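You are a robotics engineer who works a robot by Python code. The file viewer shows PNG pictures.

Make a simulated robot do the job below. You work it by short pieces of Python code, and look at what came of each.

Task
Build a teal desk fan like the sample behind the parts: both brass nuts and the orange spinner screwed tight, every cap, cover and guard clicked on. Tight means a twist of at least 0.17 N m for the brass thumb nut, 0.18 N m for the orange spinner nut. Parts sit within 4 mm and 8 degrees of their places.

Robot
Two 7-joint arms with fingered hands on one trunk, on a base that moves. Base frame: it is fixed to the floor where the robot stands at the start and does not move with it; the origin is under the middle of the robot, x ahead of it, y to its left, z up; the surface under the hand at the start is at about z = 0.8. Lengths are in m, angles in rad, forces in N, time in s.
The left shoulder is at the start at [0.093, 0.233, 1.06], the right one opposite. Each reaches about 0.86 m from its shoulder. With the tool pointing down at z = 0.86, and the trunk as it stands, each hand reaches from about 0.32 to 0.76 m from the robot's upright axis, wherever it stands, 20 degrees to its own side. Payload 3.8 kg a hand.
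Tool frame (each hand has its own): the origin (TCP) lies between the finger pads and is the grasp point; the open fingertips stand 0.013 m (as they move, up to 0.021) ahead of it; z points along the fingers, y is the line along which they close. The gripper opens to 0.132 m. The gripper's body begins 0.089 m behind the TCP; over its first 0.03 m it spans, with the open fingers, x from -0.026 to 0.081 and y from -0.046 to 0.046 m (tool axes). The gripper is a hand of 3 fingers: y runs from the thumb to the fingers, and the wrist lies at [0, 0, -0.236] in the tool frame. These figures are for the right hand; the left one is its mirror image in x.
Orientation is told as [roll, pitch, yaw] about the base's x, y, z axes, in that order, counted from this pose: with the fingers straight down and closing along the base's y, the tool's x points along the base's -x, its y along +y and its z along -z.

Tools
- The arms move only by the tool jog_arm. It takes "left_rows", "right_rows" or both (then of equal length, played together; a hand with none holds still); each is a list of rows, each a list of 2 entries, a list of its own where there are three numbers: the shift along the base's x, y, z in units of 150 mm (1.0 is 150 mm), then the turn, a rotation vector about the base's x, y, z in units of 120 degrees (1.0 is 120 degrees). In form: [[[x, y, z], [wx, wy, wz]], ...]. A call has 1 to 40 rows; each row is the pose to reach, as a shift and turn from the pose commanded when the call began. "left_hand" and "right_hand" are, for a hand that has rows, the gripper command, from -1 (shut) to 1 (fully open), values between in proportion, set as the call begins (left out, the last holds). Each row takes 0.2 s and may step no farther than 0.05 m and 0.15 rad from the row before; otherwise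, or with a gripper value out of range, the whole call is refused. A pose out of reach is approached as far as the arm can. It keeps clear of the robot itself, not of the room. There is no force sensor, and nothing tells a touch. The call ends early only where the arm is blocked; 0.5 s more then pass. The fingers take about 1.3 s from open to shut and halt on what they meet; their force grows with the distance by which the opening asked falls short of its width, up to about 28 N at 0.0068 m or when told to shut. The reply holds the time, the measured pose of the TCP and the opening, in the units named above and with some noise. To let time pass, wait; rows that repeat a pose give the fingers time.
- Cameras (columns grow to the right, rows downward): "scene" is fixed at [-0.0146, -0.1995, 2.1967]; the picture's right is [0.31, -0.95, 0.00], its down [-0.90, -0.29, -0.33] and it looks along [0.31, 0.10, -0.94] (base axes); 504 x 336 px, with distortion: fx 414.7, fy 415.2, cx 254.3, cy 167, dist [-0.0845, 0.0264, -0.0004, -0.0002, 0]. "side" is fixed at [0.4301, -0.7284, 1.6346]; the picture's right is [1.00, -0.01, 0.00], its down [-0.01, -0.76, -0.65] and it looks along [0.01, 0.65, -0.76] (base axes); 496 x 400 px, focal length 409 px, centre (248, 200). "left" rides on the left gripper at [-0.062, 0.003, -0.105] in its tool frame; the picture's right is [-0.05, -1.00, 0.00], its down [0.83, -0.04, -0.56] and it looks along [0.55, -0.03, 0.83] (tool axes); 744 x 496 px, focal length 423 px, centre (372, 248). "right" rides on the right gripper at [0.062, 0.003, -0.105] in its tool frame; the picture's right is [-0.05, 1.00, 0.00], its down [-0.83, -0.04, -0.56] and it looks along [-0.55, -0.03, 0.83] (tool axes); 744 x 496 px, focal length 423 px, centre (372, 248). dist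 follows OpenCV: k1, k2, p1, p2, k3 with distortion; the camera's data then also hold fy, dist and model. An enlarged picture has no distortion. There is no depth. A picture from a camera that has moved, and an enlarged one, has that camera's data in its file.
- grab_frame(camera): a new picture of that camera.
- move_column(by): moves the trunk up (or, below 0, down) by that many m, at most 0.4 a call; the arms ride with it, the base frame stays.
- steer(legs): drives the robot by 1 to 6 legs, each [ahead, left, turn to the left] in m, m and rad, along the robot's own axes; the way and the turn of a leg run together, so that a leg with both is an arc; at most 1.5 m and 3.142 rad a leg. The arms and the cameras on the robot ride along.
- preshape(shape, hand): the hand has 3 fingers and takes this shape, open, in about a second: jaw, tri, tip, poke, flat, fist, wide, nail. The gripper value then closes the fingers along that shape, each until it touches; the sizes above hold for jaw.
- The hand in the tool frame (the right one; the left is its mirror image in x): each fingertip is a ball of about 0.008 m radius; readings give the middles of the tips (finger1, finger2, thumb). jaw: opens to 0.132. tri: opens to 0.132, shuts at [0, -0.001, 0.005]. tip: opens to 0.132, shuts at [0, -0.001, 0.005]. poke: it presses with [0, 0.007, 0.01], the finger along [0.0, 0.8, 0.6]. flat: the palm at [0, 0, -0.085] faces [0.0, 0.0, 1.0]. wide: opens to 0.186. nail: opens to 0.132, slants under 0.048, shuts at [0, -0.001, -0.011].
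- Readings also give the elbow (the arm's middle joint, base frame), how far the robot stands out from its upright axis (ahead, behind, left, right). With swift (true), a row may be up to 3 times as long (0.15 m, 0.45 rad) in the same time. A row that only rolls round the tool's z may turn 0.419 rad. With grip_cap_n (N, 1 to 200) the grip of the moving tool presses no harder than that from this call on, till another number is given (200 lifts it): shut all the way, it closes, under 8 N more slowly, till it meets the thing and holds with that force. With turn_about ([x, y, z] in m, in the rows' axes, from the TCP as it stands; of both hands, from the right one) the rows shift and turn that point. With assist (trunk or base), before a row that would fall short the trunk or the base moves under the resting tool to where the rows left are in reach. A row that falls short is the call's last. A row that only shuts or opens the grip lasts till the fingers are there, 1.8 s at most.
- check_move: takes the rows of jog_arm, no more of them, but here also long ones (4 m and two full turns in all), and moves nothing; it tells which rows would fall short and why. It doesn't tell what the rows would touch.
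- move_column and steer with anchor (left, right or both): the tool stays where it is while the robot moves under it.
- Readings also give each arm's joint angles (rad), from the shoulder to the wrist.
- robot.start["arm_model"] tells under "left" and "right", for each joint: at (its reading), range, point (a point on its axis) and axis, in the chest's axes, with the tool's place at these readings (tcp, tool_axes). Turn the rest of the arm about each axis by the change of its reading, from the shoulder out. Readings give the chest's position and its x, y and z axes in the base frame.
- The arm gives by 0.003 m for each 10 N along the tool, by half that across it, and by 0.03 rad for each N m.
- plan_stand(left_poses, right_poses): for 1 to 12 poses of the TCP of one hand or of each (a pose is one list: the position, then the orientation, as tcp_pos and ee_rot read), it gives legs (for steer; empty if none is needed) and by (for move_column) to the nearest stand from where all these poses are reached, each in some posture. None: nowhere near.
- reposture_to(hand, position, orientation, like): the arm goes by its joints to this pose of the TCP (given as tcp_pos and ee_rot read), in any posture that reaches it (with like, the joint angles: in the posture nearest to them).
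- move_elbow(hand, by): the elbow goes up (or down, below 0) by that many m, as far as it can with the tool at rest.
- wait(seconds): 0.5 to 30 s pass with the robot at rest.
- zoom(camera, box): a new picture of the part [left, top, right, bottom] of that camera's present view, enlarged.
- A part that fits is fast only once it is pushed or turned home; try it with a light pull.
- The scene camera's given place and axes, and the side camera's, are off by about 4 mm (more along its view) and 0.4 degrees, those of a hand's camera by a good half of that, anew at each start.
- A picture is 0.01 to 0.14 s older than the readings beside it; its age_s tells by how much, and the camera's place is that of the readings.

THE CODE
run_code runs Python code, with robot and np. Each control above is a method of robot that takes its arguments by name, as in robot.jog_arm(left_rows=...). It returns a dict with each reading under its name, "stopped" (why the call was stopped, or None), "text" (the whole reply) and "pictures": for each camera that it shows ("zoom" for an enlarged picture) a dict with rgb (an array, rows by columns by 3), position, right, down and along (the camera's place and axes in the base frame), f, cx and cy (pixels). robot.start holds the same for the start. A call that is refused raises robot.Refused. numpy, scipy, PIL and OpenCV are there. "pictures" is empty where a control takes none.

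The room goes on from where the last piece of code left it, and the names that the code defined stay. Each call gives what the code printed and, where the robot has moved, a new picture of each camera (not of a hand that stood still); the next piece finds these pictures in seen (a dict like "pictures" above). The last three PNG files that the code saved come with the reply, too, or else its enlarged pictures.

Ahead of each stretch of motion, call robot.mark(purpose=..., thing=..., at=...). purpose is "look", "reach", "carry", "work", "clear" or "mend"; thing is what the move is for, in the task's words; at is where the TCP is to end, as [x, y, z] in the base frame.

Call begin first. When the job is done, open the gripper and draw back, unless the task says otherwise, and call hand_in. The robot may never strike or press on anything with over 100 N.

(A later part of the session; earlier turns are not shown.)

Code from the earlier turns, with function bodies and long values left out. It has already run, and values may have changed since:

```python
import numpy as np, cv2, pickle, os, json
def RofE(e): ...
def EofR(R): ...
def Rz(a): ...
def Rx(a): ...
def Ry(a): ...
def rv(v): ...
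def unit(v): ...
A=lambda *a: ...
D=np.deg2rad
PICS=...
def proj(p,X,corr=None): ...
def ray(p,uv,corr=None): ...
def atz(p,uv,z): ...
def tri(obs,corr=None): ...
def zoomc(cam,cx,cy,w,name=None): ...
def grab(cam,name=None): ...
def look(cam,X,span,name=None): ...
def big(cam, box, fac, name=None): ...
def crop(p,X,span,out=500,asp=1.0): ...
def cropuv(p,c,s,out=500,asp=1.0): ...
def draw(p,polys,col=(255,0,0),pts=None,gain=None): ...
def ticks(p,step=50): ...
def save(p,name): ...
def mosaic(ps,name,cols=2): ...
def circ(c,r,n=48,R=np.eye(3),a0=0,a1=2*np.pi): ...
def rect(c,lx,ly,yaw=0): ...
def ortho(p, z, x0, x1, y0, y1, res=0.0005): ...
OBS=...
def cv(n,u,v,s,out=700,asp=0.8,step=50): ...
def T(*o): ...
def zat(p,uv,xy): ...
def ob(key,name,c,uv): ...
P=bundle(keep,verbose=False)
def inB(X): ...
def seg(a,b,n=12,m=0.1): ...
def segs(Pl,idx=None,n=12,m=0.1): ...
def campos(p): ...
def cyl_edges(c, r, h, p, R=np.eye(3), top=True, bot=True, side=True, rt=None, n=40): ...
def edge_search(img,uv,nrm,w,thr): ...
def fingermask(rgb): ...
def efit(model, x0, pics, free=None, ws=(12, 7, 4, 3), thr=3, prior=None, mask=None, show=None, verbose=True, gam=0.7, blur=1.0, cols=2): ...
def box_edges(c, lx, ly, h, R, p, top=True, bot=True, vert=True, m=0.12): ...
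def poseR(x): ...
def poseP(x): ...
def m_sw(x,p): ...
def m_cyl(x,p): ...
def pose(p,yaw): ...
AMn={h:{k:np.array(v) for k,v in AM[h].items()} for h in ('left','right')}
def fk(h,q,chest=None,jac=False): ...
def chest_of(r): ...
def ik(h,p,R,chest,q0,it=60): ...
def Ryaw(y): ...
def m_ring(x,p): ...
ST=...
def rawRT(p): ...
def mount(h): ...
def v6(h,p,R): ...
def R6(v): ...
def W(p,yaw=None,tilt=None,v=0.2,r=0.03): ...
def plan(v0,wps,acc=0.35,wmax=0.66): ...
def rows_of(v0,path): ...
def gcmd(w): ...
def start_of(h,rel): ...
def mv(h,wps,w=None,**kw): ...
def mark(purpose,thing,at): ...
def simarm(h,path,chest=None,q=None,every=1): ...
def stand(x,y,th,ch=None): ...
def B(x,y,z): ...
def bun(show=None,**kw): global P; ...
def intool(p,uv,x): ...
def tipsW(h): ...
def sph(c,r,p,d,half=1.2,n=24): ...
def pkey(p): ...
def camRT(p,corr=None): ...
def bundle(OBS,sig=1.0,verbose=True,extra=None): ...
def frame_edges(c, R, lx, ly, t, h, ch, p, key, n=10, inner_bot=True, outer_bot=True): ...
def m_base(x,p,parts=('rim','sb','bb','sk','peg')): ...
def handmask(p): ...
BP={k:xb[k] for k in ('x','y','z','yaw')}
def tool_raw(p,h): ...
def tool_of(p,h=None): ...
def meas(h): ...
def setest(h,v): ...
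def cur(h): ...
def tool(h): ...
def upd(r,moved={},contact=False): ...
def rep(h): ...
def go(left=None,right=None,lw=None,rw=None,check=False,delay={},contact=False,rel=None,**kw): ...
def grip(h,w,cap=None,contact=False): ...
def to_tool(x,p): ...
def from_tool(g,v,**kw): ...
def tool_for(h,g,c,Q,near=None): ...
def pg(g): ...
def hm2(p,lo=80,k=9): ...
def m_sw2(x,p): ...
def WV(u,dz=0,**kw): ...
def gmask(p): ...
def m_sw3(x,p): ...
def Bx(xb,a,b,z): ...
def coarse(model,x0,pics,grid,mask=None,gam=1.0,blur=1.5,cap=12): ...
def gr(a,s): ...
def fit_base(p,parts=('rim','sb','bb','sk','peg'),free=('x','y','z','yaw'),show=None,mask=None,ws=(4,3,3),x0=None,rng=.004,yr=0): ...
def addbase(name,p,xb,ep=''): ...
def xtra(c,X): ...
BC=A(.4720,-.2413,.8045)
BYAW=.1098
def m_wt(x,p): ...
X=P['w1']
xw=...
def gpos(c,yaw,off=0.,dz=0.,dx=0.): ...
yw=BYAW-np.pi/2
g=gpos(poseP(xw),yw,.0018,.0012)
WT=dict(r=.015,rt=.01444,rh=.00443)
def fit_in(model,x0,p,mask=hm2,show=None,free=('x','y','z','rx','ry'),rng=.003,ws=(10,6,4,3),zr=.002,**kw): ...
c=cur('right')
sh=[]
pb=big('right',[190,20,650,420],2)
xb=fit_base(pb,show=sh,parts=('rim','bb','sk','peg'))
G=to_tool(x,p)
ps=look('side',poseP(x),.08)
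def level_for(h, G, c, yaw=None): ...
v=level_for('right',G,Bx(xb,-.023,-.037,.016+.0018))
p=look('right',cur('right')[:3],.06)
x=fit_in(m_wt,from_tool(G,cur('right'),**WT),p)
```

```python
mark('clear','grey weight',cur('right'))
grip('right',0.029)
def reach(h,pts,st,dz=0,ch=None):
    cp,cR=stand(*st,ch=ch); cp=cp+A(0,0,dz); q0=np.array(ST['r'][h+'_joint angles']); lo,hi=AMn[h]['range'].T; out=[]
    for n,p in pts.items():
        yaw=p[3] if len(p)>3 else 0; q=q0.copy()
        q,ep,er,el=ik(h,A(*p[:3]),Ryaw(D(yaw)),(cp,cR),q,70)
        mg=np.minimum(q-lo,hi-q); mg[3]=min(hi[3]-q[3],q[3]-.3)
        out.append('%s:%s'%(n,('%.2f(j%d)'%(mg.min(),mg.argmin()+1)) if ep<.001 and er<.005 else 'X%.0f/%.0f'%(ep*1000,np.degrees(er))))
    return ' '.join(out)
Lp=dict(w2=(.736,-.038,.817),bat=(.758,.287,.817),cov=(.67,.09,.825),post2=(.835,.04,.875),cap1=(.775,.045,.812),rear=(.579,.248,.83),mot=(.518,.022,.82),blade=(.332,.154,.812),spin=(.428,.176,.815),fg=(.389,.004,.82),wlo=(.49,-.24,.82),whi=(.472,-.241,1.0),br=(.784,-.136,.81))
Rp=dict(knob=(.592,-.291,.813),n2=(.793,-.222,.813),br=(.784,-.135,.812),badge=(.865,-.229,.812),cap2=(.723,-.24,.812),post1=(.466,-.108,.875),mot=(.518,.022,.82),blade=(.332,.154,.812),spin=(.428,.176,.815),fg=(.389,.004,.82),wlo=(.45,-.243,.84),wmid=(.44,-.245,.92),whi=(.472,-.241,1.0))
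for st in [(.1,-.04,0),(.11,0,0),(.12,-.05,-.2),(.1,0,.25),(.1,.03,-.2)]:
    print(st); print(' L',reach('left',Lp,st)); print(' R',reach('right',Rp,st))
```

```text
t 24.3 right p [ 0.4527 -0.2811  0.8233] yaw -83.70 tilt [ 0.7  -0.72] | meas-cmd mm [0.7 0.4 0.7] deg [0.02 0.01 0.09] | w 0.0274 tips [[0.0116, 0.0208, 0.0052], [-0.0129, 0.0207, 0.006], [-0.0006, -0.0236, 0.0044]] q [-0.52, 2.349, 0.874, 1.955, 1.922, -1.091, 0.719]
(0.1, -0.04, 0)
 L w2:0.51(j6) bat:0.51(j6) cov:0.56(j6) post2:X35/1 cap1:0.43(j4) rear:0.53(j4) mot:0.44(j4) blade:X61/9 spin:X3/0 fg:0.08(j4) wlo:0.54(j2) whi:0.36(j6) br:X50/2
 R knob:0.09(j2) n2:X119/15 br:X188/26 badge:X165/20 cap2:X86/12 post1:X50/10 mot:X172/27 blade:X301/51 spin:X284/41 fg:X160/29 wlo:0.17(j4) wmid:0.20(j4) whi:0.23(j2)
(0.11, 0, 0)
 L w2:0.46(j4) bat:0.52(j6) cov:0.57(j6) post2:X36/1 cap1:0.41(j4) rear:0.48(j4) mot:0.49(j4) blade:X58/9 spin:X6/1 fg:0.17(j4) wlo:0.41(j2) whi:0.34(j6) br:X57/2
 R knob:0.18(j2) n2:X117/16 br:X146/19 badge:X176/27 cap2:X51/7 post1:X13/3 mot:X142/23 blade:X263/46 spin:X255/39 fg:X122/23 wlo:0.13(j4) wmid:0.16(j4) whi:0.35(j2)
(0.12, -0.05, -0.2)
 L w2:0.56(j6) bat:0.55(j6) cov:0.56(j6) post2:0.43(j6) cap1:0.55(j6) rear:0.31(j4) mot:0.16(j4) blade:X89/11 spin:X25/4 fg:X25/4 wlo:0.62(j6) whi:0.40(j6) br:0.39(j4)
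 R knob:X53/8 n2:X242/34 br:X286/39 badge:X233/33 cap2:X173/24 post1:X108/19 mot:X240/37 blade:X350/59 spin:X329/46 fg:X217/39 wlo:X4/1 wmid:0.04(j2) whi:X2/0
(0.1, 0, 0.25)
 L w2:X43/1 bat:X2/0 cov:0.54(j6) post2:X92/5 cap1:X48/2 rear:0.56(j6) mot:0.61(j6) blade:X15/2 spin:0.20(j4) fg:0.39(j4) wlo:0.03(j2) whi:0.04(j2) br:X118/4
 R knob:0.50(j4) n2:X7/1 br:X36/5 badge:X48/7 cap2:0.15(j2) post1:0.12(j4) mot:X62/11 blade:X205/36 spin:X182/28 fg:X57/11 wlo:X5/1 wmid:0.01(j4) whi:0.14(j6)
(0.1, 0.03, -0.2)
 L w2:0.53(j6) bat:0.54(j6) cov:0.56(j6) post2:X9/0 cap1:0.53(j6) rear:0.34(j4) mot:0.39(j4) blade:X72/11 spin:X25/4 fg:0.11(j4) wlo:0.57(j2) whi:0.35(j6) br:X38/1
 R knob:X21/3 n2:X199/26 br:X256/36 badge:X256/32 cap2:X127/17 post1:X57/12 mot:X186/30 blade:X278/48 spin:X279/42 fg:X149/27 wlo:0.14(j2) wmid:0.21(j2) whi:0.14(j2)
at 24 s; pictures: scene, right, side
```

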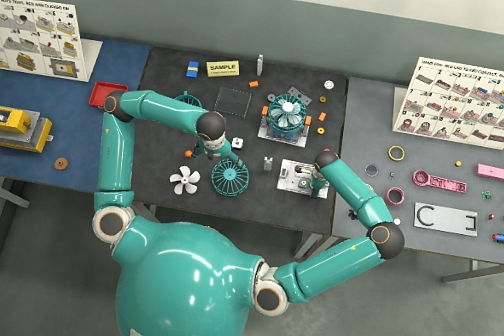

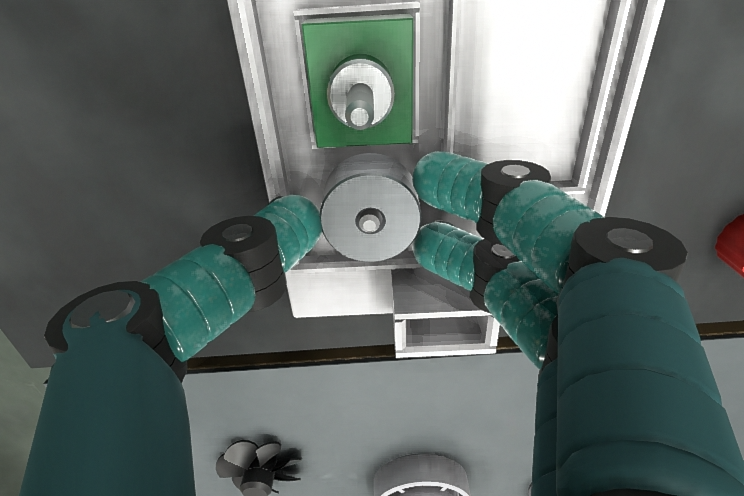

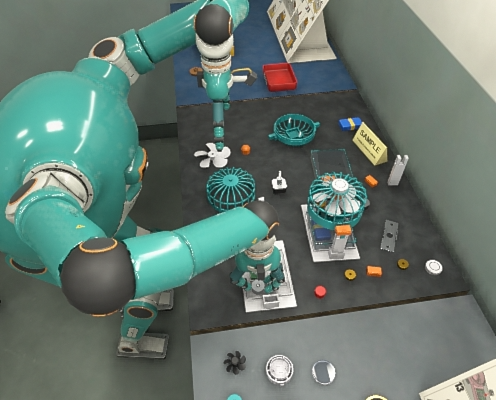

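```python
import itertools
qL=np.array(robot.start['left_joint angles']); ch0=chest_of(robot.start)
PL,RL=fk('left',qL,ch0); M=np.diag([1.,-1,1])
for s in itertools.product([1,-1],repeat=4):
    q=qL*A(1,1,s[0],1,s[1],s[2],s[3]); P_,R_,pts,ax=fk('right',q,ch0,True)
    if np.linalg.norm(P_-M@PL)<.02: print(s,P_,pts[3],EofR(R_)); qRm=q
def reach(h,pts,st,dz=0,ch=None,q0=None):
    cp,cR=stand(*st,ch=ch); cp=cp+A(0,0,dz); q0=np.array(ST['r'][h+'_joint angles']) if q0 is None else q0; lo,hi=AMn[h]['range'].T; out=[]
    for n,p in pts.items():
        yaw=p[3] if len(p)>3 else 0; q=q0.copy()
        q,ep,er,el=ik(h,A(*p[:3]),Ryaw(D(yaw)),(cp,cR),q,70)
        mg=np.minimum(q-lo,hi-q); mg[3]=min(hi[3]-q[3],q[3]-.3)
        out.append('%s:%s'%(n,('%.2f(j%d)'%(mg.min(),mg.argmin()+1)) if ep<.001 and er<.005 else 'X%.0f/%.0f'%(ep*1000,np.degrees(er))))
    return ' '.join(out)
for st in [(0,0,0),(.1,-.04,0),(.11,0,0),(.12,-.05,-.2),(.1,0,.25),(.11,0,.35),(.08,.04,.2)]:
    print(st); print(' R',reach('right',Rp,st,q0=qRm))
```

```text
(1, 1, 1, 1) [ 0.3708 -0.0271  1.0253] [ 0.3876 -0.311   1.1688] [-0.0002  0.0003 -3.1416]
(1, 1, 1, -1) [ 0.3707 -0.0271  1.0253] [ 0.3876 -0.311   1.1688] [-0.0001  0.0003 -2.8376]
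(0, 0, 0)
 R knob:X80/24 n2:X104/35 br:X101/33 badge:X123/40 cap2:X91/31 post1:X56/9 mot:X62/23 blade:0.19(j7) spin:X35/10 fg:0.03(j7) wlo:X57/14 wmid:X76/12 whi:X91/15
(0.1, -0.04, 0)
 R knob:X59/16 n2:X83/27 br:X146/46 badge:X97/33 cap2:X71/23 post1:0.03(j7) mot:X8/3 blade:0.45(j7) spin:0.12(j7) fg:0.33(j4) wlo:X26/5 wmid:X17/2 whi:X32/5
(0.11, 0, 0)
 R knob:X68/17 n2:X83/28 br:X77/26 badge:X96/33 cap2:X74/23 post1:0.00(j7) mot:X2/1 blade:0.54(j2) spin:0.21(j7) fg:0.19(j4) wlo:X31/10 wmid:X30/5 whi:X47/6
(0.12, -0.05, -0.2)
 R knob:X55/16 n2:X86/29 br:X208/52 badge:X138/30 cap2:X72/24 post1:X1/0 mot:X36/11 blade:0.23(j2) spin:0.00(j7) fg:0.29(j7) wlo:X30/5 wmid:X20/3 whi:X36/5
(0.1, 0, 0.25)
 R knob:X80/17 n2:X85/26 br:X72/23 badge:X94/31 cap2:X79/22 post1:0.00(j4) mot:0.11(j7) blade:0.44(j4) spin:0.39(j7) fg:0.00(j4) wlo:X50/10 wmid:X38/6 whi:X46/5
(0.11, 0, 0.35)
 R knob:X86/17 n2:X87/25 br:X70/21 badge:X95/30 cap2:X83/21 post1:X18/3 mot:0.21(j7) blade:0.35(j4) spin:0.50(j7) fg:X15/2 wlo:X60/12 wmid:X45/7 whi:X44/4
(0.08, 0.04, 0.2)
 R knob:X94/20 n2:X92/29 br:X80/26 badge:X100/34 cap2:X88/25 post1:X6/1 mot:X2/1 blade:0.35(j4) spin:0.32(j7) fg:0.00(j4) wlo:X67/12 wmid:X63/9 whi:X77/9
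at 24 s; pictures: none, as the robot has not moved
```

```python
qRf=A(2.304,.845,-1.007,1.939,2.03,-1.843,.15)
print(fk('right',qRf,ch0))
for st in [(0,0,0),(.1,-.04,0),(.11,0,0),(.12,-.05,-.2),(.1,0,.25),(.11,0,.35),(.08,.04,.2),(.05,.04,.1)]:
    print(st); print(' R',reach('right',Rp,st,q0=qRf))
```

```text
(array([ 0.3712, -0.0271,  1.0252]), array([[-1.    , -0.0018,  0.0018],
       [-0.0018,  1.    ,  0.0006],
       [-0.0018,  0.0006, -1.    ]]))
(0, 0, 0)
 R knob:0.53(j6) n2:X67/4 br:X69/2 badge:X134/5 cap2:X6/0 post1:0.52(j6) mot:0.56(j6) blade:0.60(j6) spin:0.56(j6) fg:0.49(j4) wlo:0.40(j4) wmid:0.41(j6) whi:0.28(j6)
(0.1, -0.04, 0)
 R knob:0.56(j6) n2:0.42(j4) br:0.35(j4) badge:X46/2 cap2:0.53(j6) post1:0.27(j4) mot:0.59(j6) blade:0.45(j2) spin:0.48(j2) fg:0.33(j4) wlo:0.04(j4) wmid:0.07(j4) whi:0.30(j6)
(0.11, 0, 0)
 R knob:0.54(j4) n2:0.48(j6) br:0.49(j6) badge:X36/1 cap2:0.53(j6) post1:0.17(j4) mot:0.59(j4) blade:0.54(j2) spin:0.59(j2) fg:0.19(j4) wlo:0.00(j4) wmid:0.04(j4) whi:0.26(j6)
(0.12, -0.05, -0.2)
 R knob:0.56(j6) n2:X10/0 br:X16/1 badge:X73/3 cap2:0.51(j6) post1:0.41(j4) mot:0.58(j6) blade:0.23(j2) spin:0.22(j2) fg:0.47(j4) wlo:0.15(j4) wmid:0.17(j4) whi:0.35(j6)
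(0.1, 0, 0.25)
 R knob:0.40(j4) n2:0.51(j6) br:0.52(j6) badge:0.17(j4) cap2:0.55(j6) post1:0.00(j4) mot:0.38(j4) blade:0.44(j4) spin:0.61(j6) fg:0.00(j4) wlo:X5/1 wmid:X10/1 whi:0.17(j4)
(0.11, 0, 0.35)
 R knob:0.30(j4) n2:0.54(j6) br:0.54(j6) badge:0.49(j6) cap2:0.61(j6) post1:X18/3 mot:0.25(j4) blade:0.35(j4) spin:0.54(j4) fg:X15/2 wlo:X23/3 wmid:X15/2 whi:0.09(j4)
(0.08, 0.04, 0.2)
 R knob:0.55(j4) n2:0.49(j6) br:0.50(j6) badge:X24/1 cap2:0.54(j6) post1:0.05(j4) mot:0.40(j4) blade:0.35(j4) spin:0.59(j4) fg:0.00(j4) wlo:0.01(j4) wmid:0.04(j4) whi:0.28(j4)
(0.05, 0.04, 0.1)
 R knob:0.57(j6) n2:X4/0 br:0.11(j4) badge:X71/3 cap2:0.50(j6) post1:0.23(j4) mot:0.58(j6) blade:0.47(j4) spin:0.60(j6) fg:0.15(j4) wlo:0.16(j4) wmid:0.19(j4) whi:0.20(j6)
at 24 s; pictures: none, as the robot has not moved
```

```python
g0=dict(robot.start['pictures']['right'],cam='right')
print('leg foot',atz(g0,(382,5),0.0),'other',atz(g0,(352,12),0.0))
q0=np.array(ST['r']['right_joint angles'])
qa,_,_,_=ik('right',A(.46,-.30,.96),Ryaw(D(-40)),ch0,q0,30); print(qa)
qb,ep,er,el=ik('right',A(.49,-.27,.99),Ryaw(D(111)),ch0,qRf,70); print(qb,ep,er,el)
for s in np.linspace(0,1,9):
    P_,R_,pts,ax=fk('right',qa+(qb-qa)*s,ch0,True); print(np.round(P_,3),np.round(R_[:,2],2),np.round(pts[3],2))
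```

```text
leg foot [ 0.3201 -0.3449  0.    ] other [ 0.3303 -0.414   0.    ]
[-0.33    2.2714  1.0437  1.794   2.0761 -1.5114 -0.1576]
[ 2.2356  1.4647 -1.3113  1.7991  1.9268 -1.7643 -2.633 ] 7.850462293418876e-17 1.4888709660542142e-16 [ 0.2828 -0.475   1.159 ]
[ 0.46 -0.3   0.96] [-0. -0. -1.] [ 0.22 -0.48  1.2 ]
[ 0.456 -0.356  0.984] [ 0.06 -0.01 -1.  ] [ 0.18 -0.5   1.2 ]
[ 0.448 -0.395  0.991] [ 0.09  0.02 -1.  ] [ 0.15 -0.52  1.18]
[ 0.445 -0.411  0.982] [ 0.1   0.09 -0.99] [ 0.15 -0.53  1.16]
[ 0.45  -0.404  0.968] [ 0.09  0.16 -0.98] [ 0.16 -0.54  1.13]
[ 0.461 -0.377  0.957] [ 0.05  0.21 -0.98] [ 0.18 -0.54  1.11]
[ 0.474 -0.338  0.956] [ 0.01  0.2  -0.98] [ 0.22 -0.53  1.11]
[ 0.484 -0.299  0.967] [-0.02  0.13 -0.99] [ 0.26 -0.5   1.12]
[ 0.49 -0.27  0.99] [ 0.  0. -1.] [ 0.28 -0.47  1.16]
at 24 s; pictures: none, as the robot has not moved
```

```python
for st in [(.12,-.03,-.2),(.115,-.035,-.22)]:
    print(st); print(' L',reach('left',Lp,st)); print(' R',reach('right',dict(Rp,park=(.55,-.40,.99,100)),st,q0=qRf))
c=cur('right'); mark('clear','grey weight',(.46,-.30,.95))
mv('right',[W(c[:3]+A(0,0,.05),v=.12),W((.46,-.30,.95),D(-50),(0,0))],0.05)
def reposture(h,p,yaw,like):
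    r=robot.reposture_to(hand=h,position=[float(x) for x in p],orientation=[0.,0.,float((yaw+np.pi)%(2*np.pi)-np.pi)],like=[float(x) for x in like])
    ST['yaw'][h]=yaw; ST['cmd'][h]=np.r_[p,yaw,0,0]; upd(r,{h:1000}); rep(h); return r
mark('reach','red knob',(.49,-.27,.99))
r=reposture('right',A(.49,-.27,.99),D(111),qb); print(r['text'])
```

```text
(0.12, -0.03, -0.2)
 L w2:0.56(j6) bat:0.55(j6) cov:0.56(j6) post2:0.43(j6) cap1:0.55(j6) rear:0.29(j4) mot:0.20(j4) blade:X101/15 spin:X41/6 fg:X15/2 wlo:0.61(j6) whi:0.39(j6) br:0.23(j4)
 R knob:0.56(j6) n2:X7/0 br:X12/0 badge:X72/3 cap2:0.51(j6) post1:0.37(j4) mot:0.58(j6) blade:0.29(j2) spin:0.29(j2) fg:0.41(j4) wlo:0.14(j4) wmid:0.16(j4) whi:0.34(j6) park:0.24(j6)
(0.115, -0.035, -0.22)
 L w2:0.56(j6) bat:0.55(j6) cov:0.56(j6) post2:0.43(j6) cap1:0.55(j6) rear:0.30(j4) mot:0.19(j4) blade:X101/15 spin:X25/4 fg:X19/3 wlo:0.61(j6) whi:0.39(j6) br:0.29(j4)
 R knob:0.56(j6) n2:X18/1 br:X22/1 badge:X81/3 cap2:0.51(j6) post1:0.41(j4) mot:0.58(j6) blade:0.26(j2) spin:0.25(j2) fg:0.45(j4) wlo:0.18(j4) wmid:0.20(j4) whi:0.35(j6) park:0.25(j6)
t 26.5 right p [ 0.4601 -0.2998  0.9497] yaw -49.94 tilt [0.1  0.02] | meas-cmd mm [ 0.1  0.3 -0.5] deg [0.1  0.17 0.04] | w 0.0491 tips [[0.0117, 0.0332, 0.006], [-0.0121, 0.0328, 0.0056], [-0.0005, -0.0342, 0.0051]] q [-0.36, 2.271, 1.044, 1.81, 2.063, -1.48, 0.023]
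t 32.0 right p [ 0.4894 -0.2699  0.9908] yaw 111.12 tilt [-0.29  0.1 ] | meas-cmd mm [-0.6  0.1  0.8] deg [ 0.12 -0.29  0.1 ] | w 0.0491 tips [[0.0117, 0.0332, 0.006], [-0.0121, 0.0328, 0.0056], [-0.0005, -0.0342, 0.0051]] q [2.18, 1.452, -1.232, 1.798, 1.909, -1.796, -2.62]
t: 32.0
left_tcp_pos: [0.3713, 0.0276, 1.0268]
left_ee_rot: [-0.001, -0.001, 0.0]
left_width: 0.1318
left_shape: jaw
left_fingertips: [[-0.0124, 0.0747, 0.0056], [0.0127, 0.0749, 0.005], [0.0002, -0.0749, 0.0036]]
left_joint angles: [2.307, 0.845, -1.005, 1.937, -1.108, 1.845, 0.154]
left_elbow: [0.3889, 0.3139, 1.1682]
right_tcp_pos: [0.489, -0.2695, 0.9911]
right_ee_rot: [0.003, 0.004, 1.939]
right_width: 0.0491
right_shape: jaw
right_fingertips: [[0.0117, 0.0332, 0.006], [-0.0121, 0.0328, 0.0056], [-0.0005, -0.0342, 0.0051]]
right_joint angles: [2.18, 1.452, -1.232, 1.798, 1.909, -1.796, -2.62]
right_elbow: [0.2864, -0.4757, 1.1527]
trunk travel left (down, up): [-0.35, 0.132]
robot x, y, heading: [-0.0, -0.001, 0.003]
stands out: [0.56, 0.28, 0.375, 0.544]
chest position: [0.0462, -0.0003, 1.0477]
chest axes: [[0.8733, 0.0, -0.4873], [0.0, 1.0, 0.0], [0.4873, 0.0, 0.8733]]
at 32 s; pictures: scene, right, side
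```

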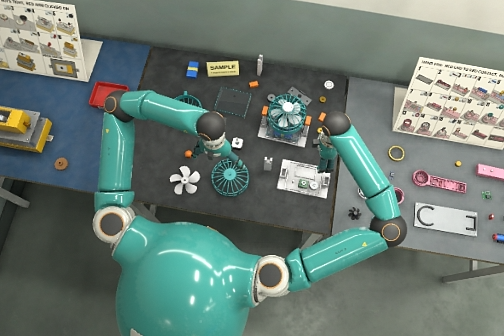

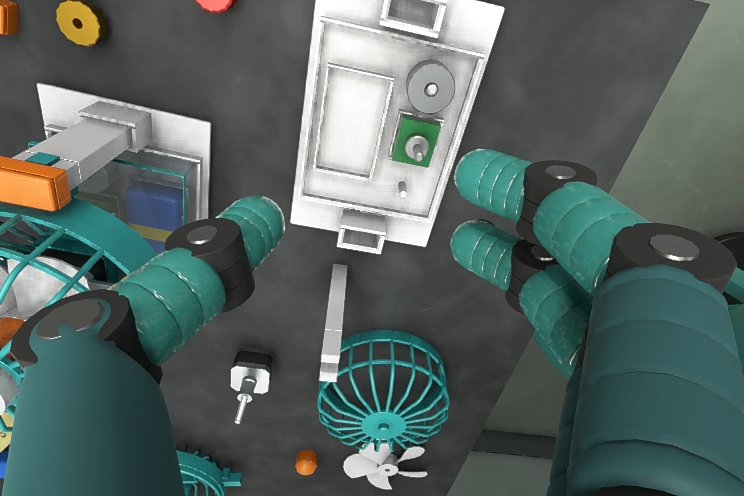

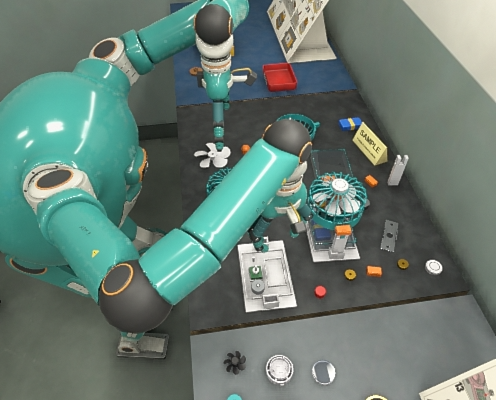

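```python
r5=big('right',[0,0,520,496],3,'right5'); save(ticks(r5,100),'a.png')
q=crop('right5',BC,.22,900,.9); xq=fit_base(q,parts=('rim','bb','sk')); addbase('right5b',q,xq)
def drive(legs,**kw):
    r=robot.steer(legs=legs,**kw)
    for h in ('left','right'): ST['yaw'][h]+=sum(l[2] for l in legs) if not kw else 0
    upd(r,{'left':1000,'right':1000}); print(r['robot x, y, heading'],r['chest position'],r['trunk travel left (down, up)']); rep('left'); rep('right'); return r
mark('reach','grey weight',(.489,-.076,1.026))
r=drive([[0.1224,-0.018,-0.2]])
```

```text
{'x': 0.4717, 'y': -0.24092, 'z': 0.80486, 'yaw': 0.11028} med res 0.13 px, inl 0.94 n 231 sd [0.04 0.04 0.11 0.62]
  base - BP mm [-0.3   0.38  0.36  0.48]
[0.1181, -0.0284, -0.206] [0.1645, -0.0394, 1.0483] [-0.349, 0.133]
t 33.8 left p [ 0.4884 -0.0773  1.0254] yaw -11.58 tilt [0.04 0.01] | meas-cmd mm [ 116.8 -105.2   -0.9] deg [-11.55   0.11   0.06] | w 0.1318 tips [[-0.0124, 0.0747, 0.0056], [0.0127, 0.0749, 0.005], [0.0002, -0.0749, 0.0036]] q [2.307, 0.845, -1.007, 1.937, -1.108, 1.845, 0.154]
t 33.8 right p [ 0.5464 -0.3926  0.9908] yaw 99.56 tilt [-0.29  0.1 ] | meas-cmd mm [  57.  -122.7    0. ] deg [-11.56  -0.     0.01] | w 0.0491 tips [[0.0117, 0.0332, 0.006], [-0.0121, 0.0328, 0.0056], [-0.0005, -0.0342, 0.0051]] q [2.18, 1.452, -1.232, 1.798, 1.908, -1.796, -2.62]
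at 34 s; pictures: scene, right, left, side, a.png
```

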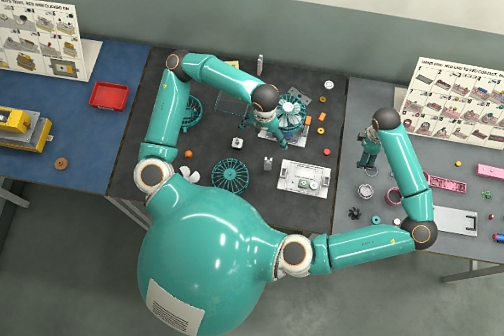

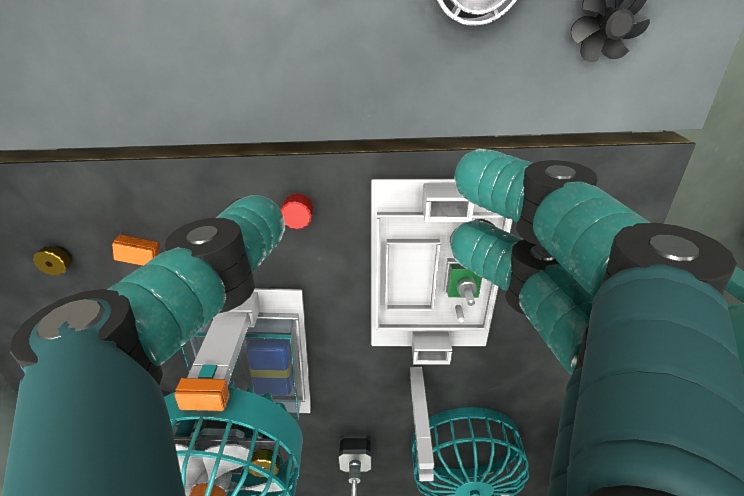

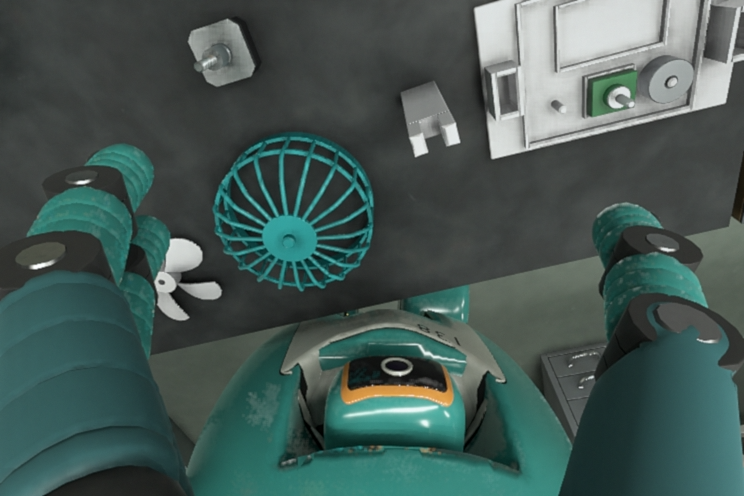

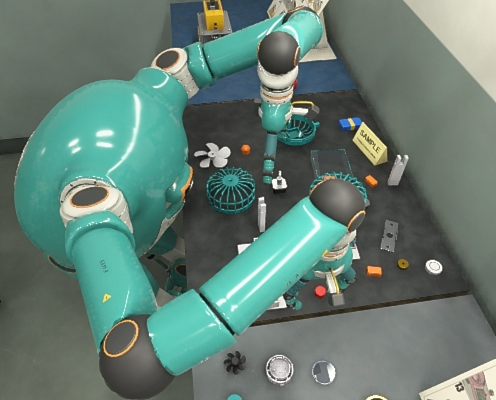

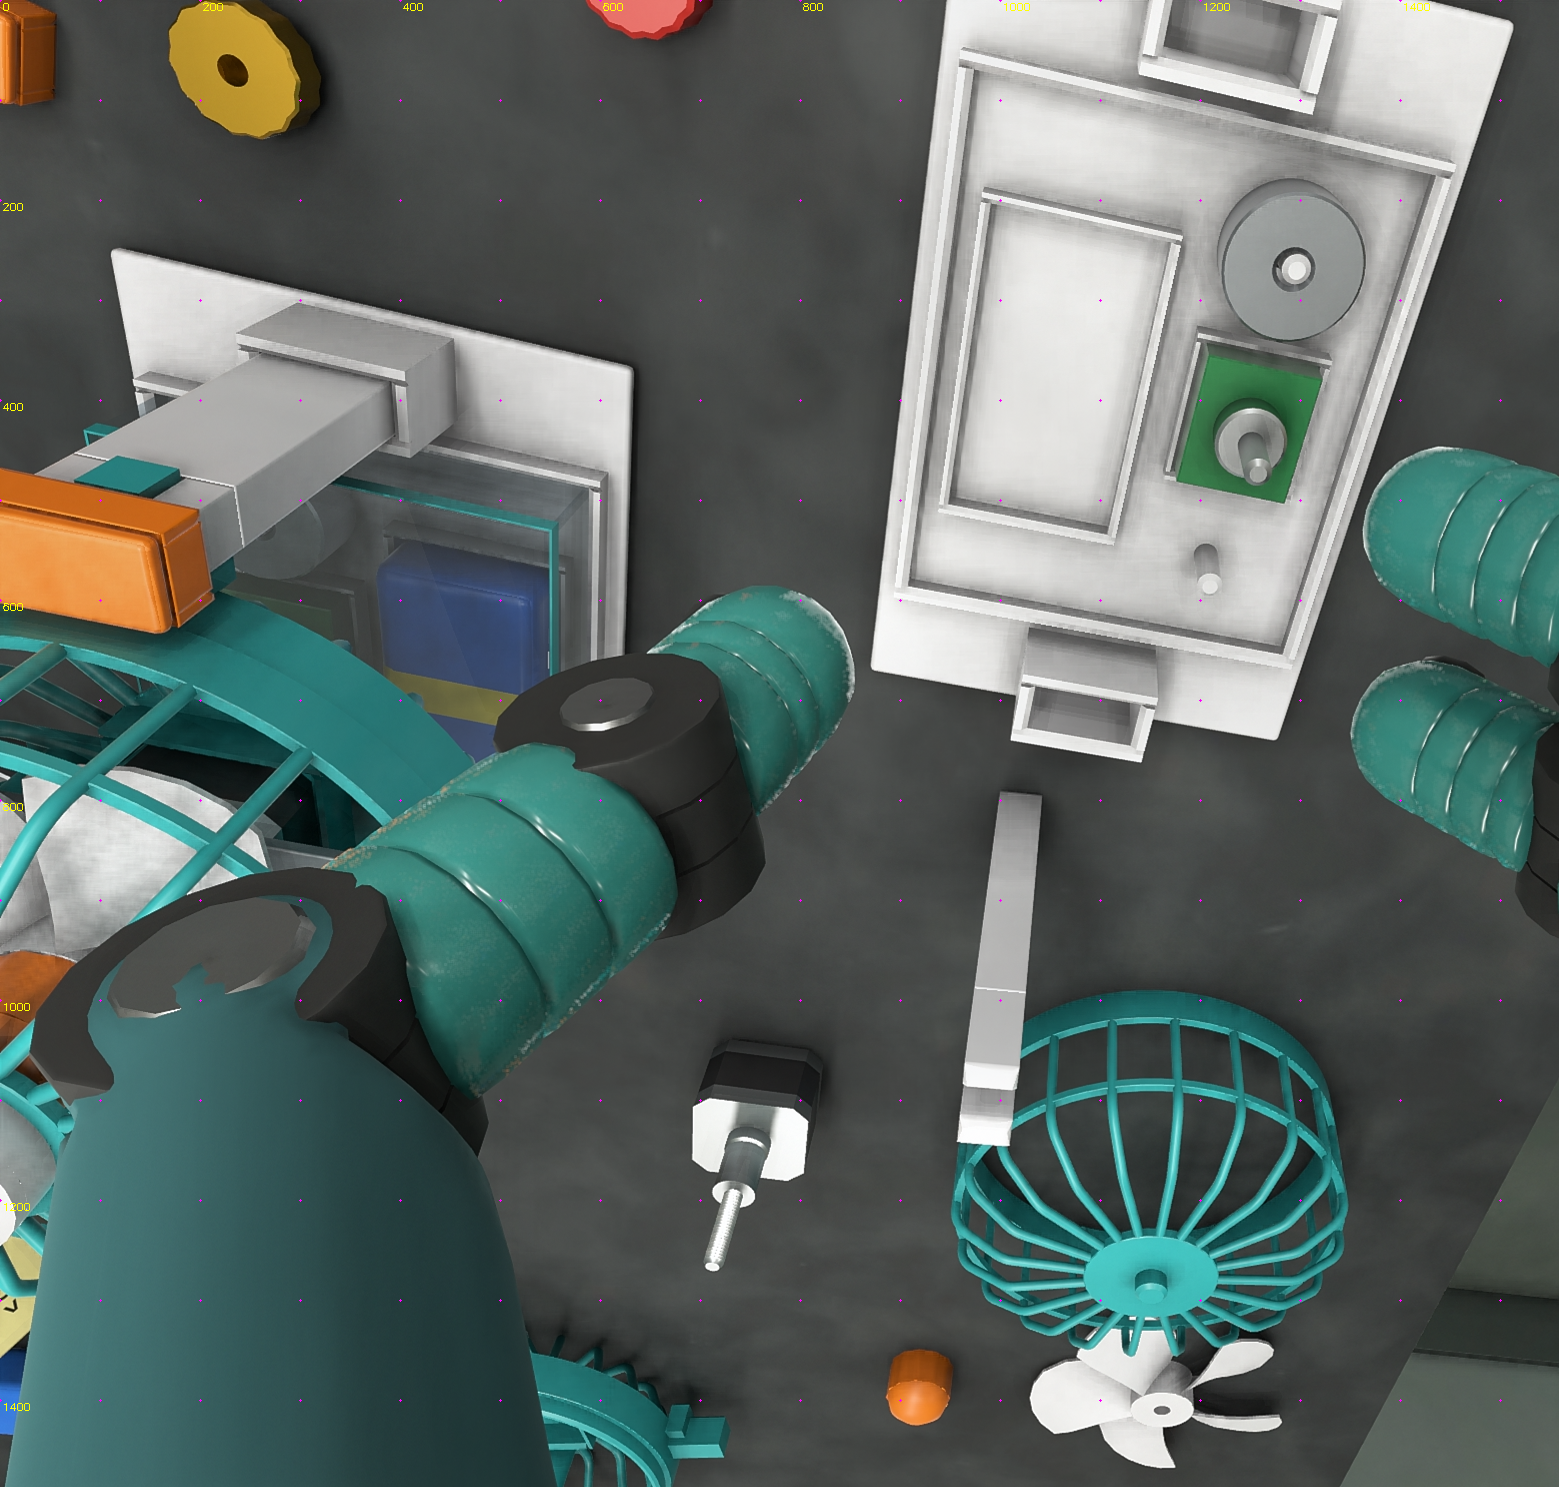

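```python
for k,uv in {'n1':(233,70),'sw2':(1257,473),'pegP':(1209,584),'motor':(712,1267),'fg':(1150,1289),'blade':(1161,1410)}.items(): OBS.setdefault(k,{})['right5']=uv
l1=big('left',[150,0,744,330],2.5,'left1'); save(ticks(l1,100),'a.png')
r6=big('right',[150,260,400,496],5,'right6s'); save(ticks(r6,100),'b.png')
sh=[]
q=look('right',BC,.2,'right6b'); xq=fit_base(q,parts=('rim','bb','sk'),show=sh); addbase('right6b',q,xq)
q=crop('left1',BC,.22,900,.8); xq=fit_base(q,parts=('rim','bb','sk'),show=sh,rng=.005); addbase('left1b',q,xq)
mosaic(sh,'c.png')
```

```text
{'x': 0.4733, 'y': -0.24155, 'z': 0.80439, 'yaw': 0.11164} med res 0.16 px, inl 0.91 n 221 sd [0.07 0.12 0.16 0.75]
  base - BP mm [ 1.3  -0.25 -0.11  1.84]
{'x': 0.46921, 'y': -0.24166, 'z': 0.80432, 'yaw': 0.1114} med res 0.42 px, inl 0.86 n 256 sd [0.07 0.07 0.14 0.74]
  base - BP mm [-2.79 -0.36 -0.18  1.6 ]
at 34 s; pictures: a.png, b.png, c.png
```

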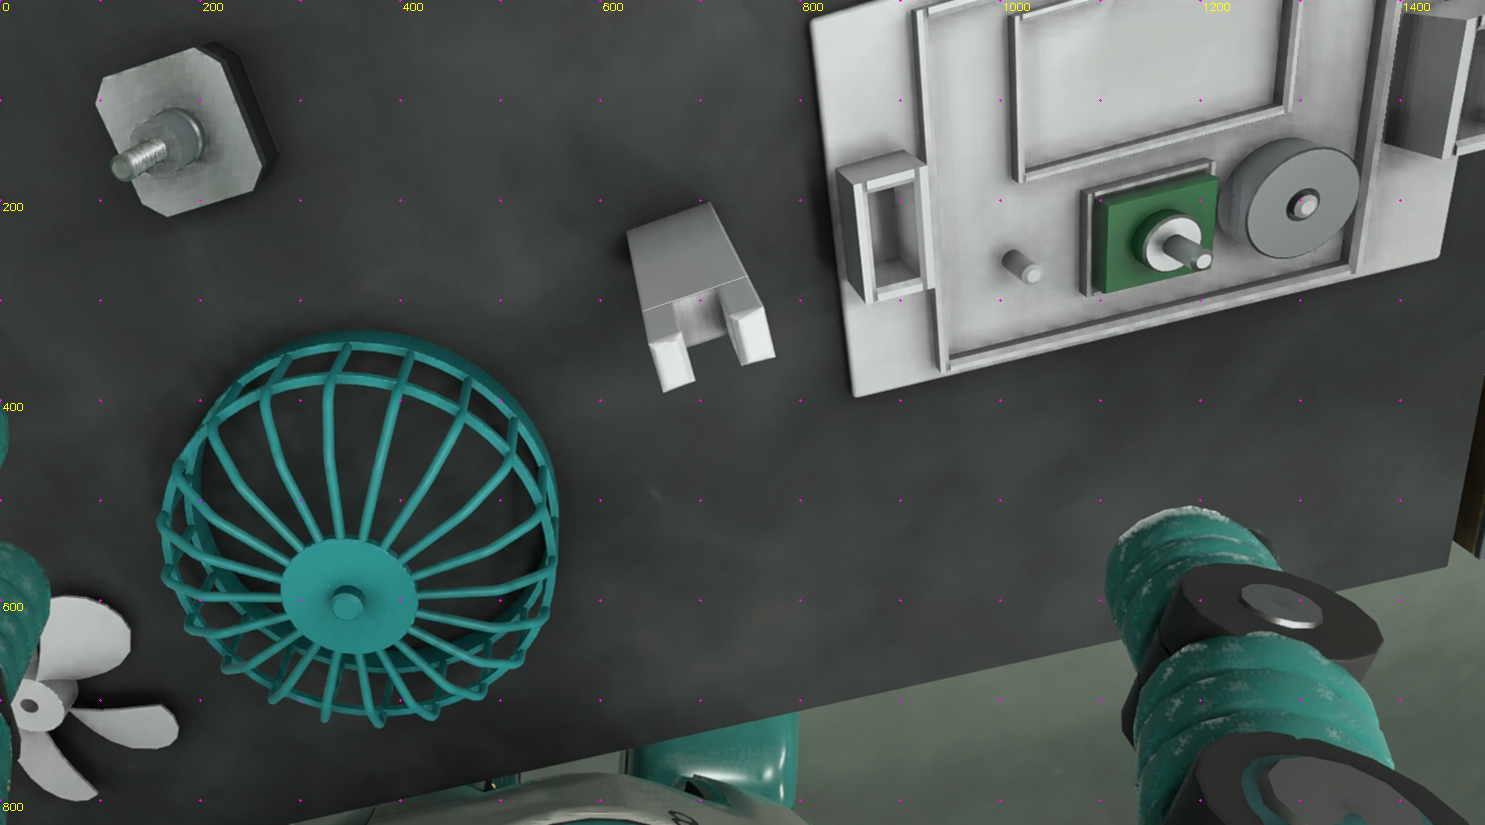

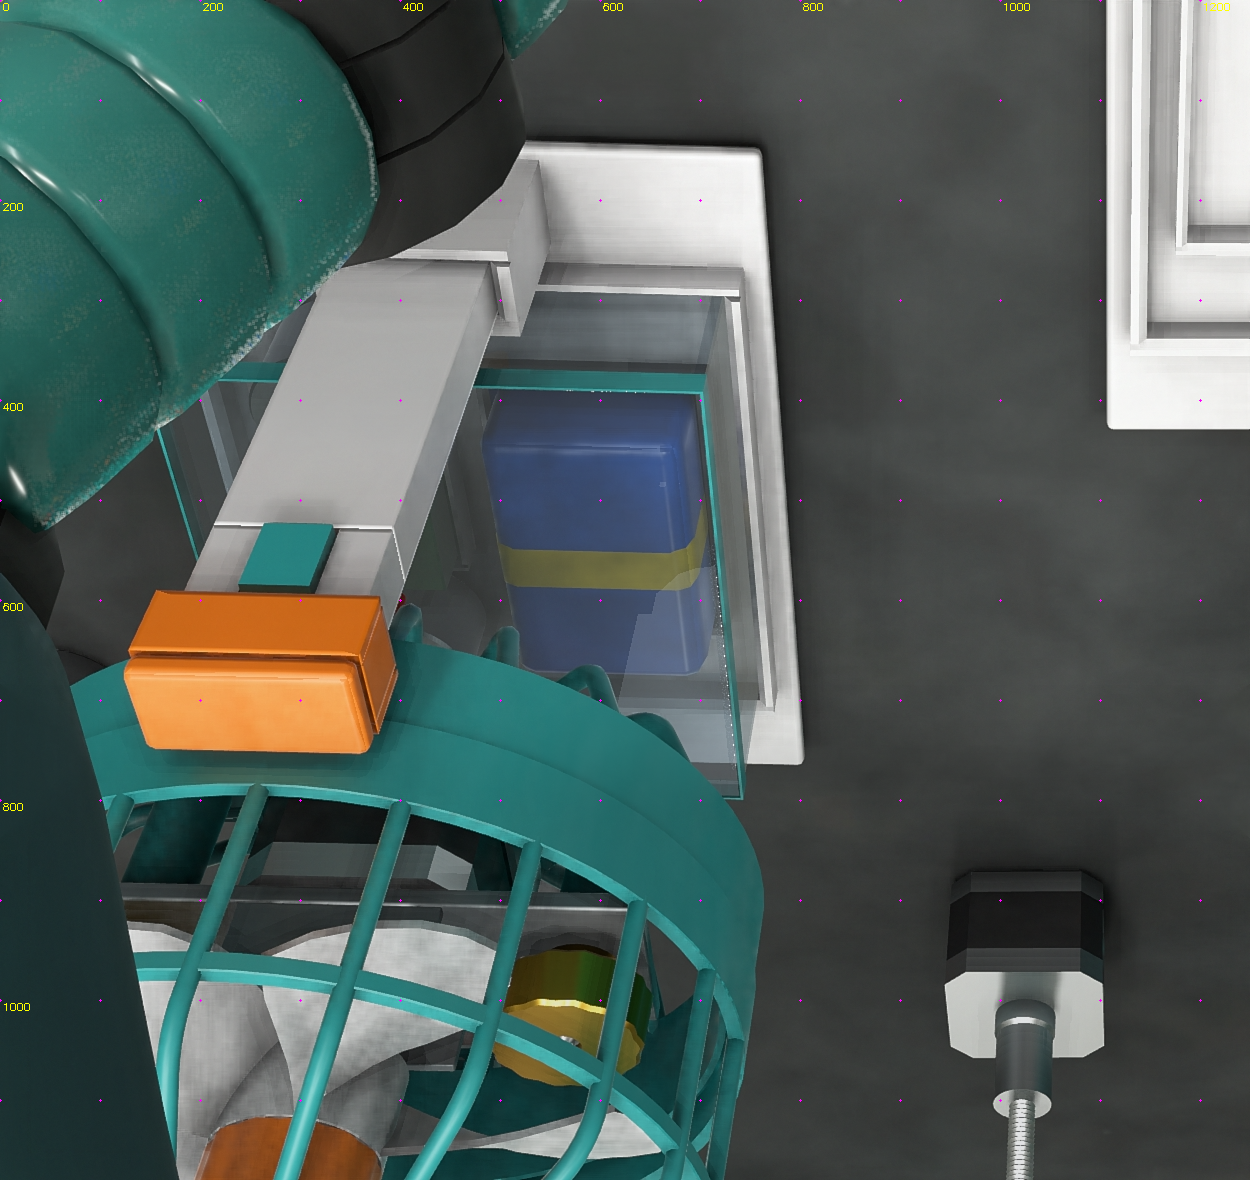

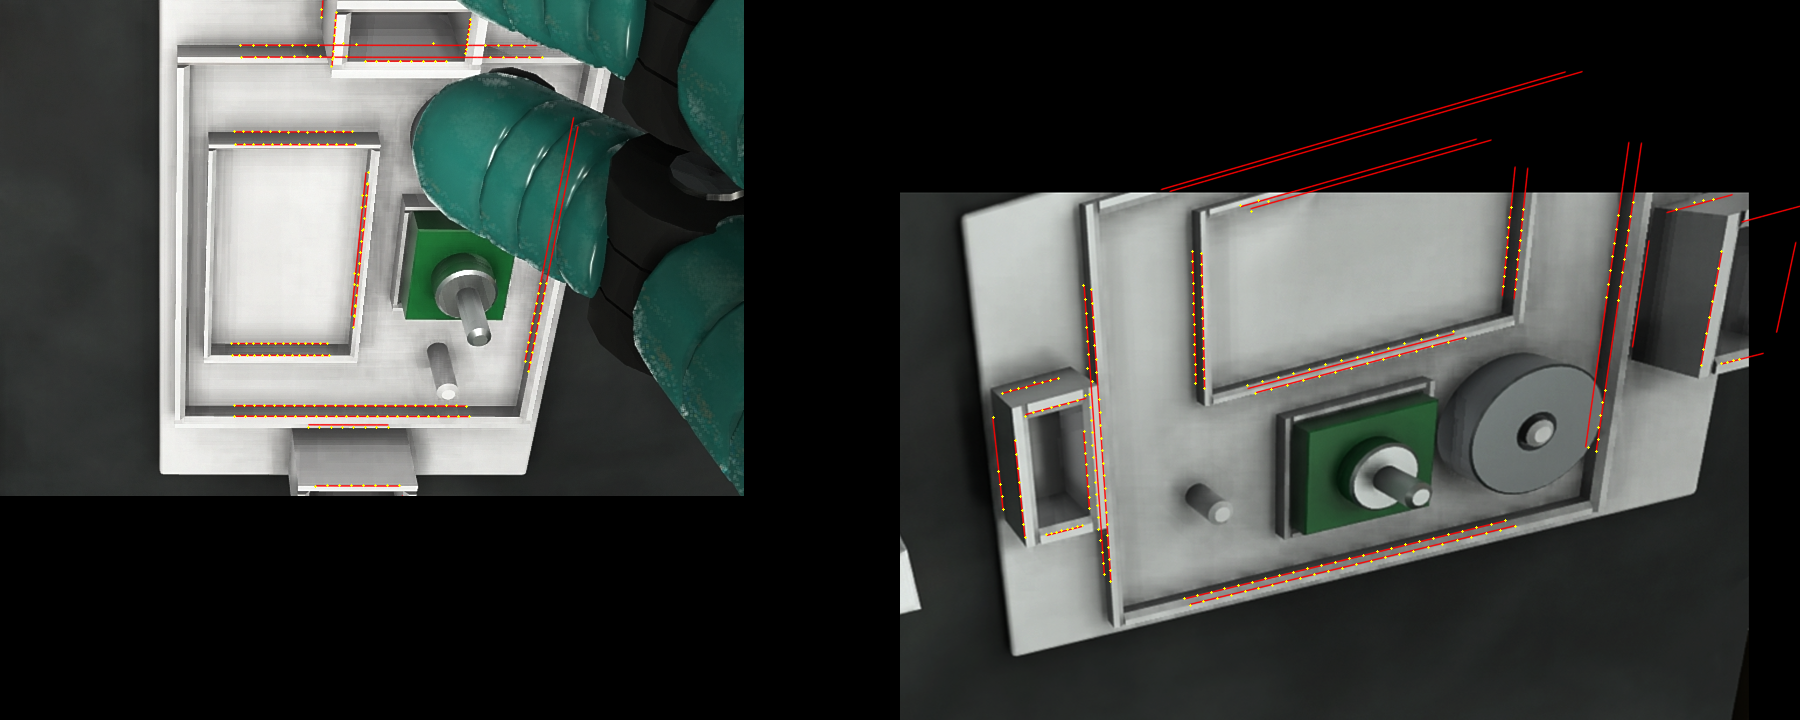

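```python
for k in OBS: OBS[k].pop('left1b',None)
for k,uv in {'pegP':(1033,274),'pegM':(1307,207),'sw2':(1204,261),'motor':(121,168),'fg':(348,606),'blade':(29,706)}.items(): OBS[k]['left1']=uv
bun('left1',extra=xtra)
for n in ['right0b','right4','right5b','right6b','left1b']:
    xq=fit_base(PICS[n],rng=.001,parts=('rim','bb','sk'),mask=gmask)
for h in ('left','right'): setest(h,ST['cmd'][h])
X=A(.7365,-.0368,.816); sh=[]
xw2=efit(m_wt,dict(x=X[0],y=X[1],z=X[2],**WT),[crop(n,X,.05,400) for n in ['scene0','side0']],free=['x','y'],show=sh,ws=(12,6,4,3),mask=hm2); mosaic(sh,'a.png',3)
s1=big('scene',[160,48,345,225],6,'scene1'); save(ticks(s1,100),'b.png')
print(P['sbadge'])
```

```text
DP [('l', [-0.0, -0.2, 0.1, -0.1, -0.5, -0.5]), ('l', [-0.1, 0.2, -0.2, 0.0, 0.1, 0.1]), ('r', [-0.2, -0.4, 0.0, -0.4, -0.8, -0.9]), ('r', [0.9, 0.7, 0.3, 0.2, 0.6, 0.7]), ('r', [0.3, -0.5, -0.5, 0.6, 0.5, 0.2]), ('r', [-0.2, -0.1, 0.3, -0.1, 0.2, -0.6]), ('r', [-0.3, 0.1, -0.3, -0.8, -0.6, 0.1]), ('r', [0.4, 0.1, 0.1, 0.0, 0.6, 0.6])]
{'side': [-0.8, -1.2, 0.1, -3.6, -3.1, 1.2], 'scene': [3.7, -0.4, -0.9, 3.8, 5.8, -7.8], 'left': [-2.4, 0.2, -2.3, -0.6, -2.3, -2.9], 'right': [1.1, -1.5, 0.8, -3.3, -3.7, 0.5]}
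pegP [ 0.4454 -0.2069  0.8212] {'side0': [0.4, 1.3], 'scene0': [0.5, -1.3], 'right0': [-0.4, -0.5], 'right1': [-0.3, 0.0], 'right5': [-0.1, 1.7], 'left1': [-0.1, 0.5]}
pegM [ 0.4533 -0.2806  0.8218] {'side0': [0.2, 0.4], 'scene0': [1.3, -0.3], 'right0': [0.2, -0.3], 'right2': [0.5, -0.4], 'left1': [0.6, 0.1]}
blade [0.3315 0.1553 0.8127] {'side0': [0.3, -0.2], 'scene0': [0.2, -0.1], 'left0': [0.2, 0.7], 'right5': [-0.0, -0.2], 'left1': [-0.5, -0.6]}
fg [0.3884 0.0055 0.8629] {'side0': [-0.3, 1.9], 'scene0': [-0.4, 1.0], 'left0': [0.2, -0.9], 'right5': [0.7, 1.3], 'left1': [-0.5, -0.1]}
motor [0.5182 0.0242 0.8698] {'side0': [0.6, 0.1], 'scene0': [-0.3, -0.6], 'right5': [-0.5, -0.4], 'left1': [0.1, 0.9]}
sw2 [ 0.4495 -0.2438  0.8417] {'right5': [0.6, 0.3], 'left1': [-0.0, -0.8]}
{'x': 0.47191, 'y': -0.24142, 'z': 0.80422, 'yaw': 0.11012} med res 0.10 px, inl 0.92 n 254 sd [0.11 0.07 0.15 0.76]
  base - BP mm [-0.09 -0.12 -0.28  0.32]
{'x': 0.47213, 'y': -0.2412, 'z': 0.80412, 'yaw': 0.1097} med res 0.20 px, inl 0.99 n 170 sd [0.03 0.03 0.05 0.63]
  base - BP mm [ 0.13  0.1  -0.38 -0.1 ]
{'x': 0.47223, 'y': -0.24143, 'z': 0.80465, 'yaw': 0.11036} med res 0.12 px, inl 0.94 n 230 sd [0.04 0.04 0.11 0.61]
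  base - BP mm [ 0.23 -0.13  0.15  0.56]
{'x': 0.47243, 'y': -0.24184, 'z': 0.80468, 'yaw': 0.11123} med res 0.15 px, inl 0.92 n 220 sd [0.07 0.12 0.16 0.76]
  base - BP mm [ 0.43 -0.54  0.18  1.43]
{'x': 0.47249, 'y': -0.24043, 'z': 0.80566, 'yaw': 0.11071} med res 0.32 px, inl 0.95 n 249 sd [0.05 0.07 0.14 0.63]
  base - BP mm [0.49 0.87 1.16 0.91]
{'x': 0.73691, 'y': -0.03625, 'z': 0.816, 'r': 0.015, 'rt': 0.01444, 'rh': 0.00443} med res 0.56 px, inl 0.83 n 89 sd [0.03 0.04]
[ 0.6364 -0.1168  0.9742]
at 34 s; pictures: a.png, b.png
```

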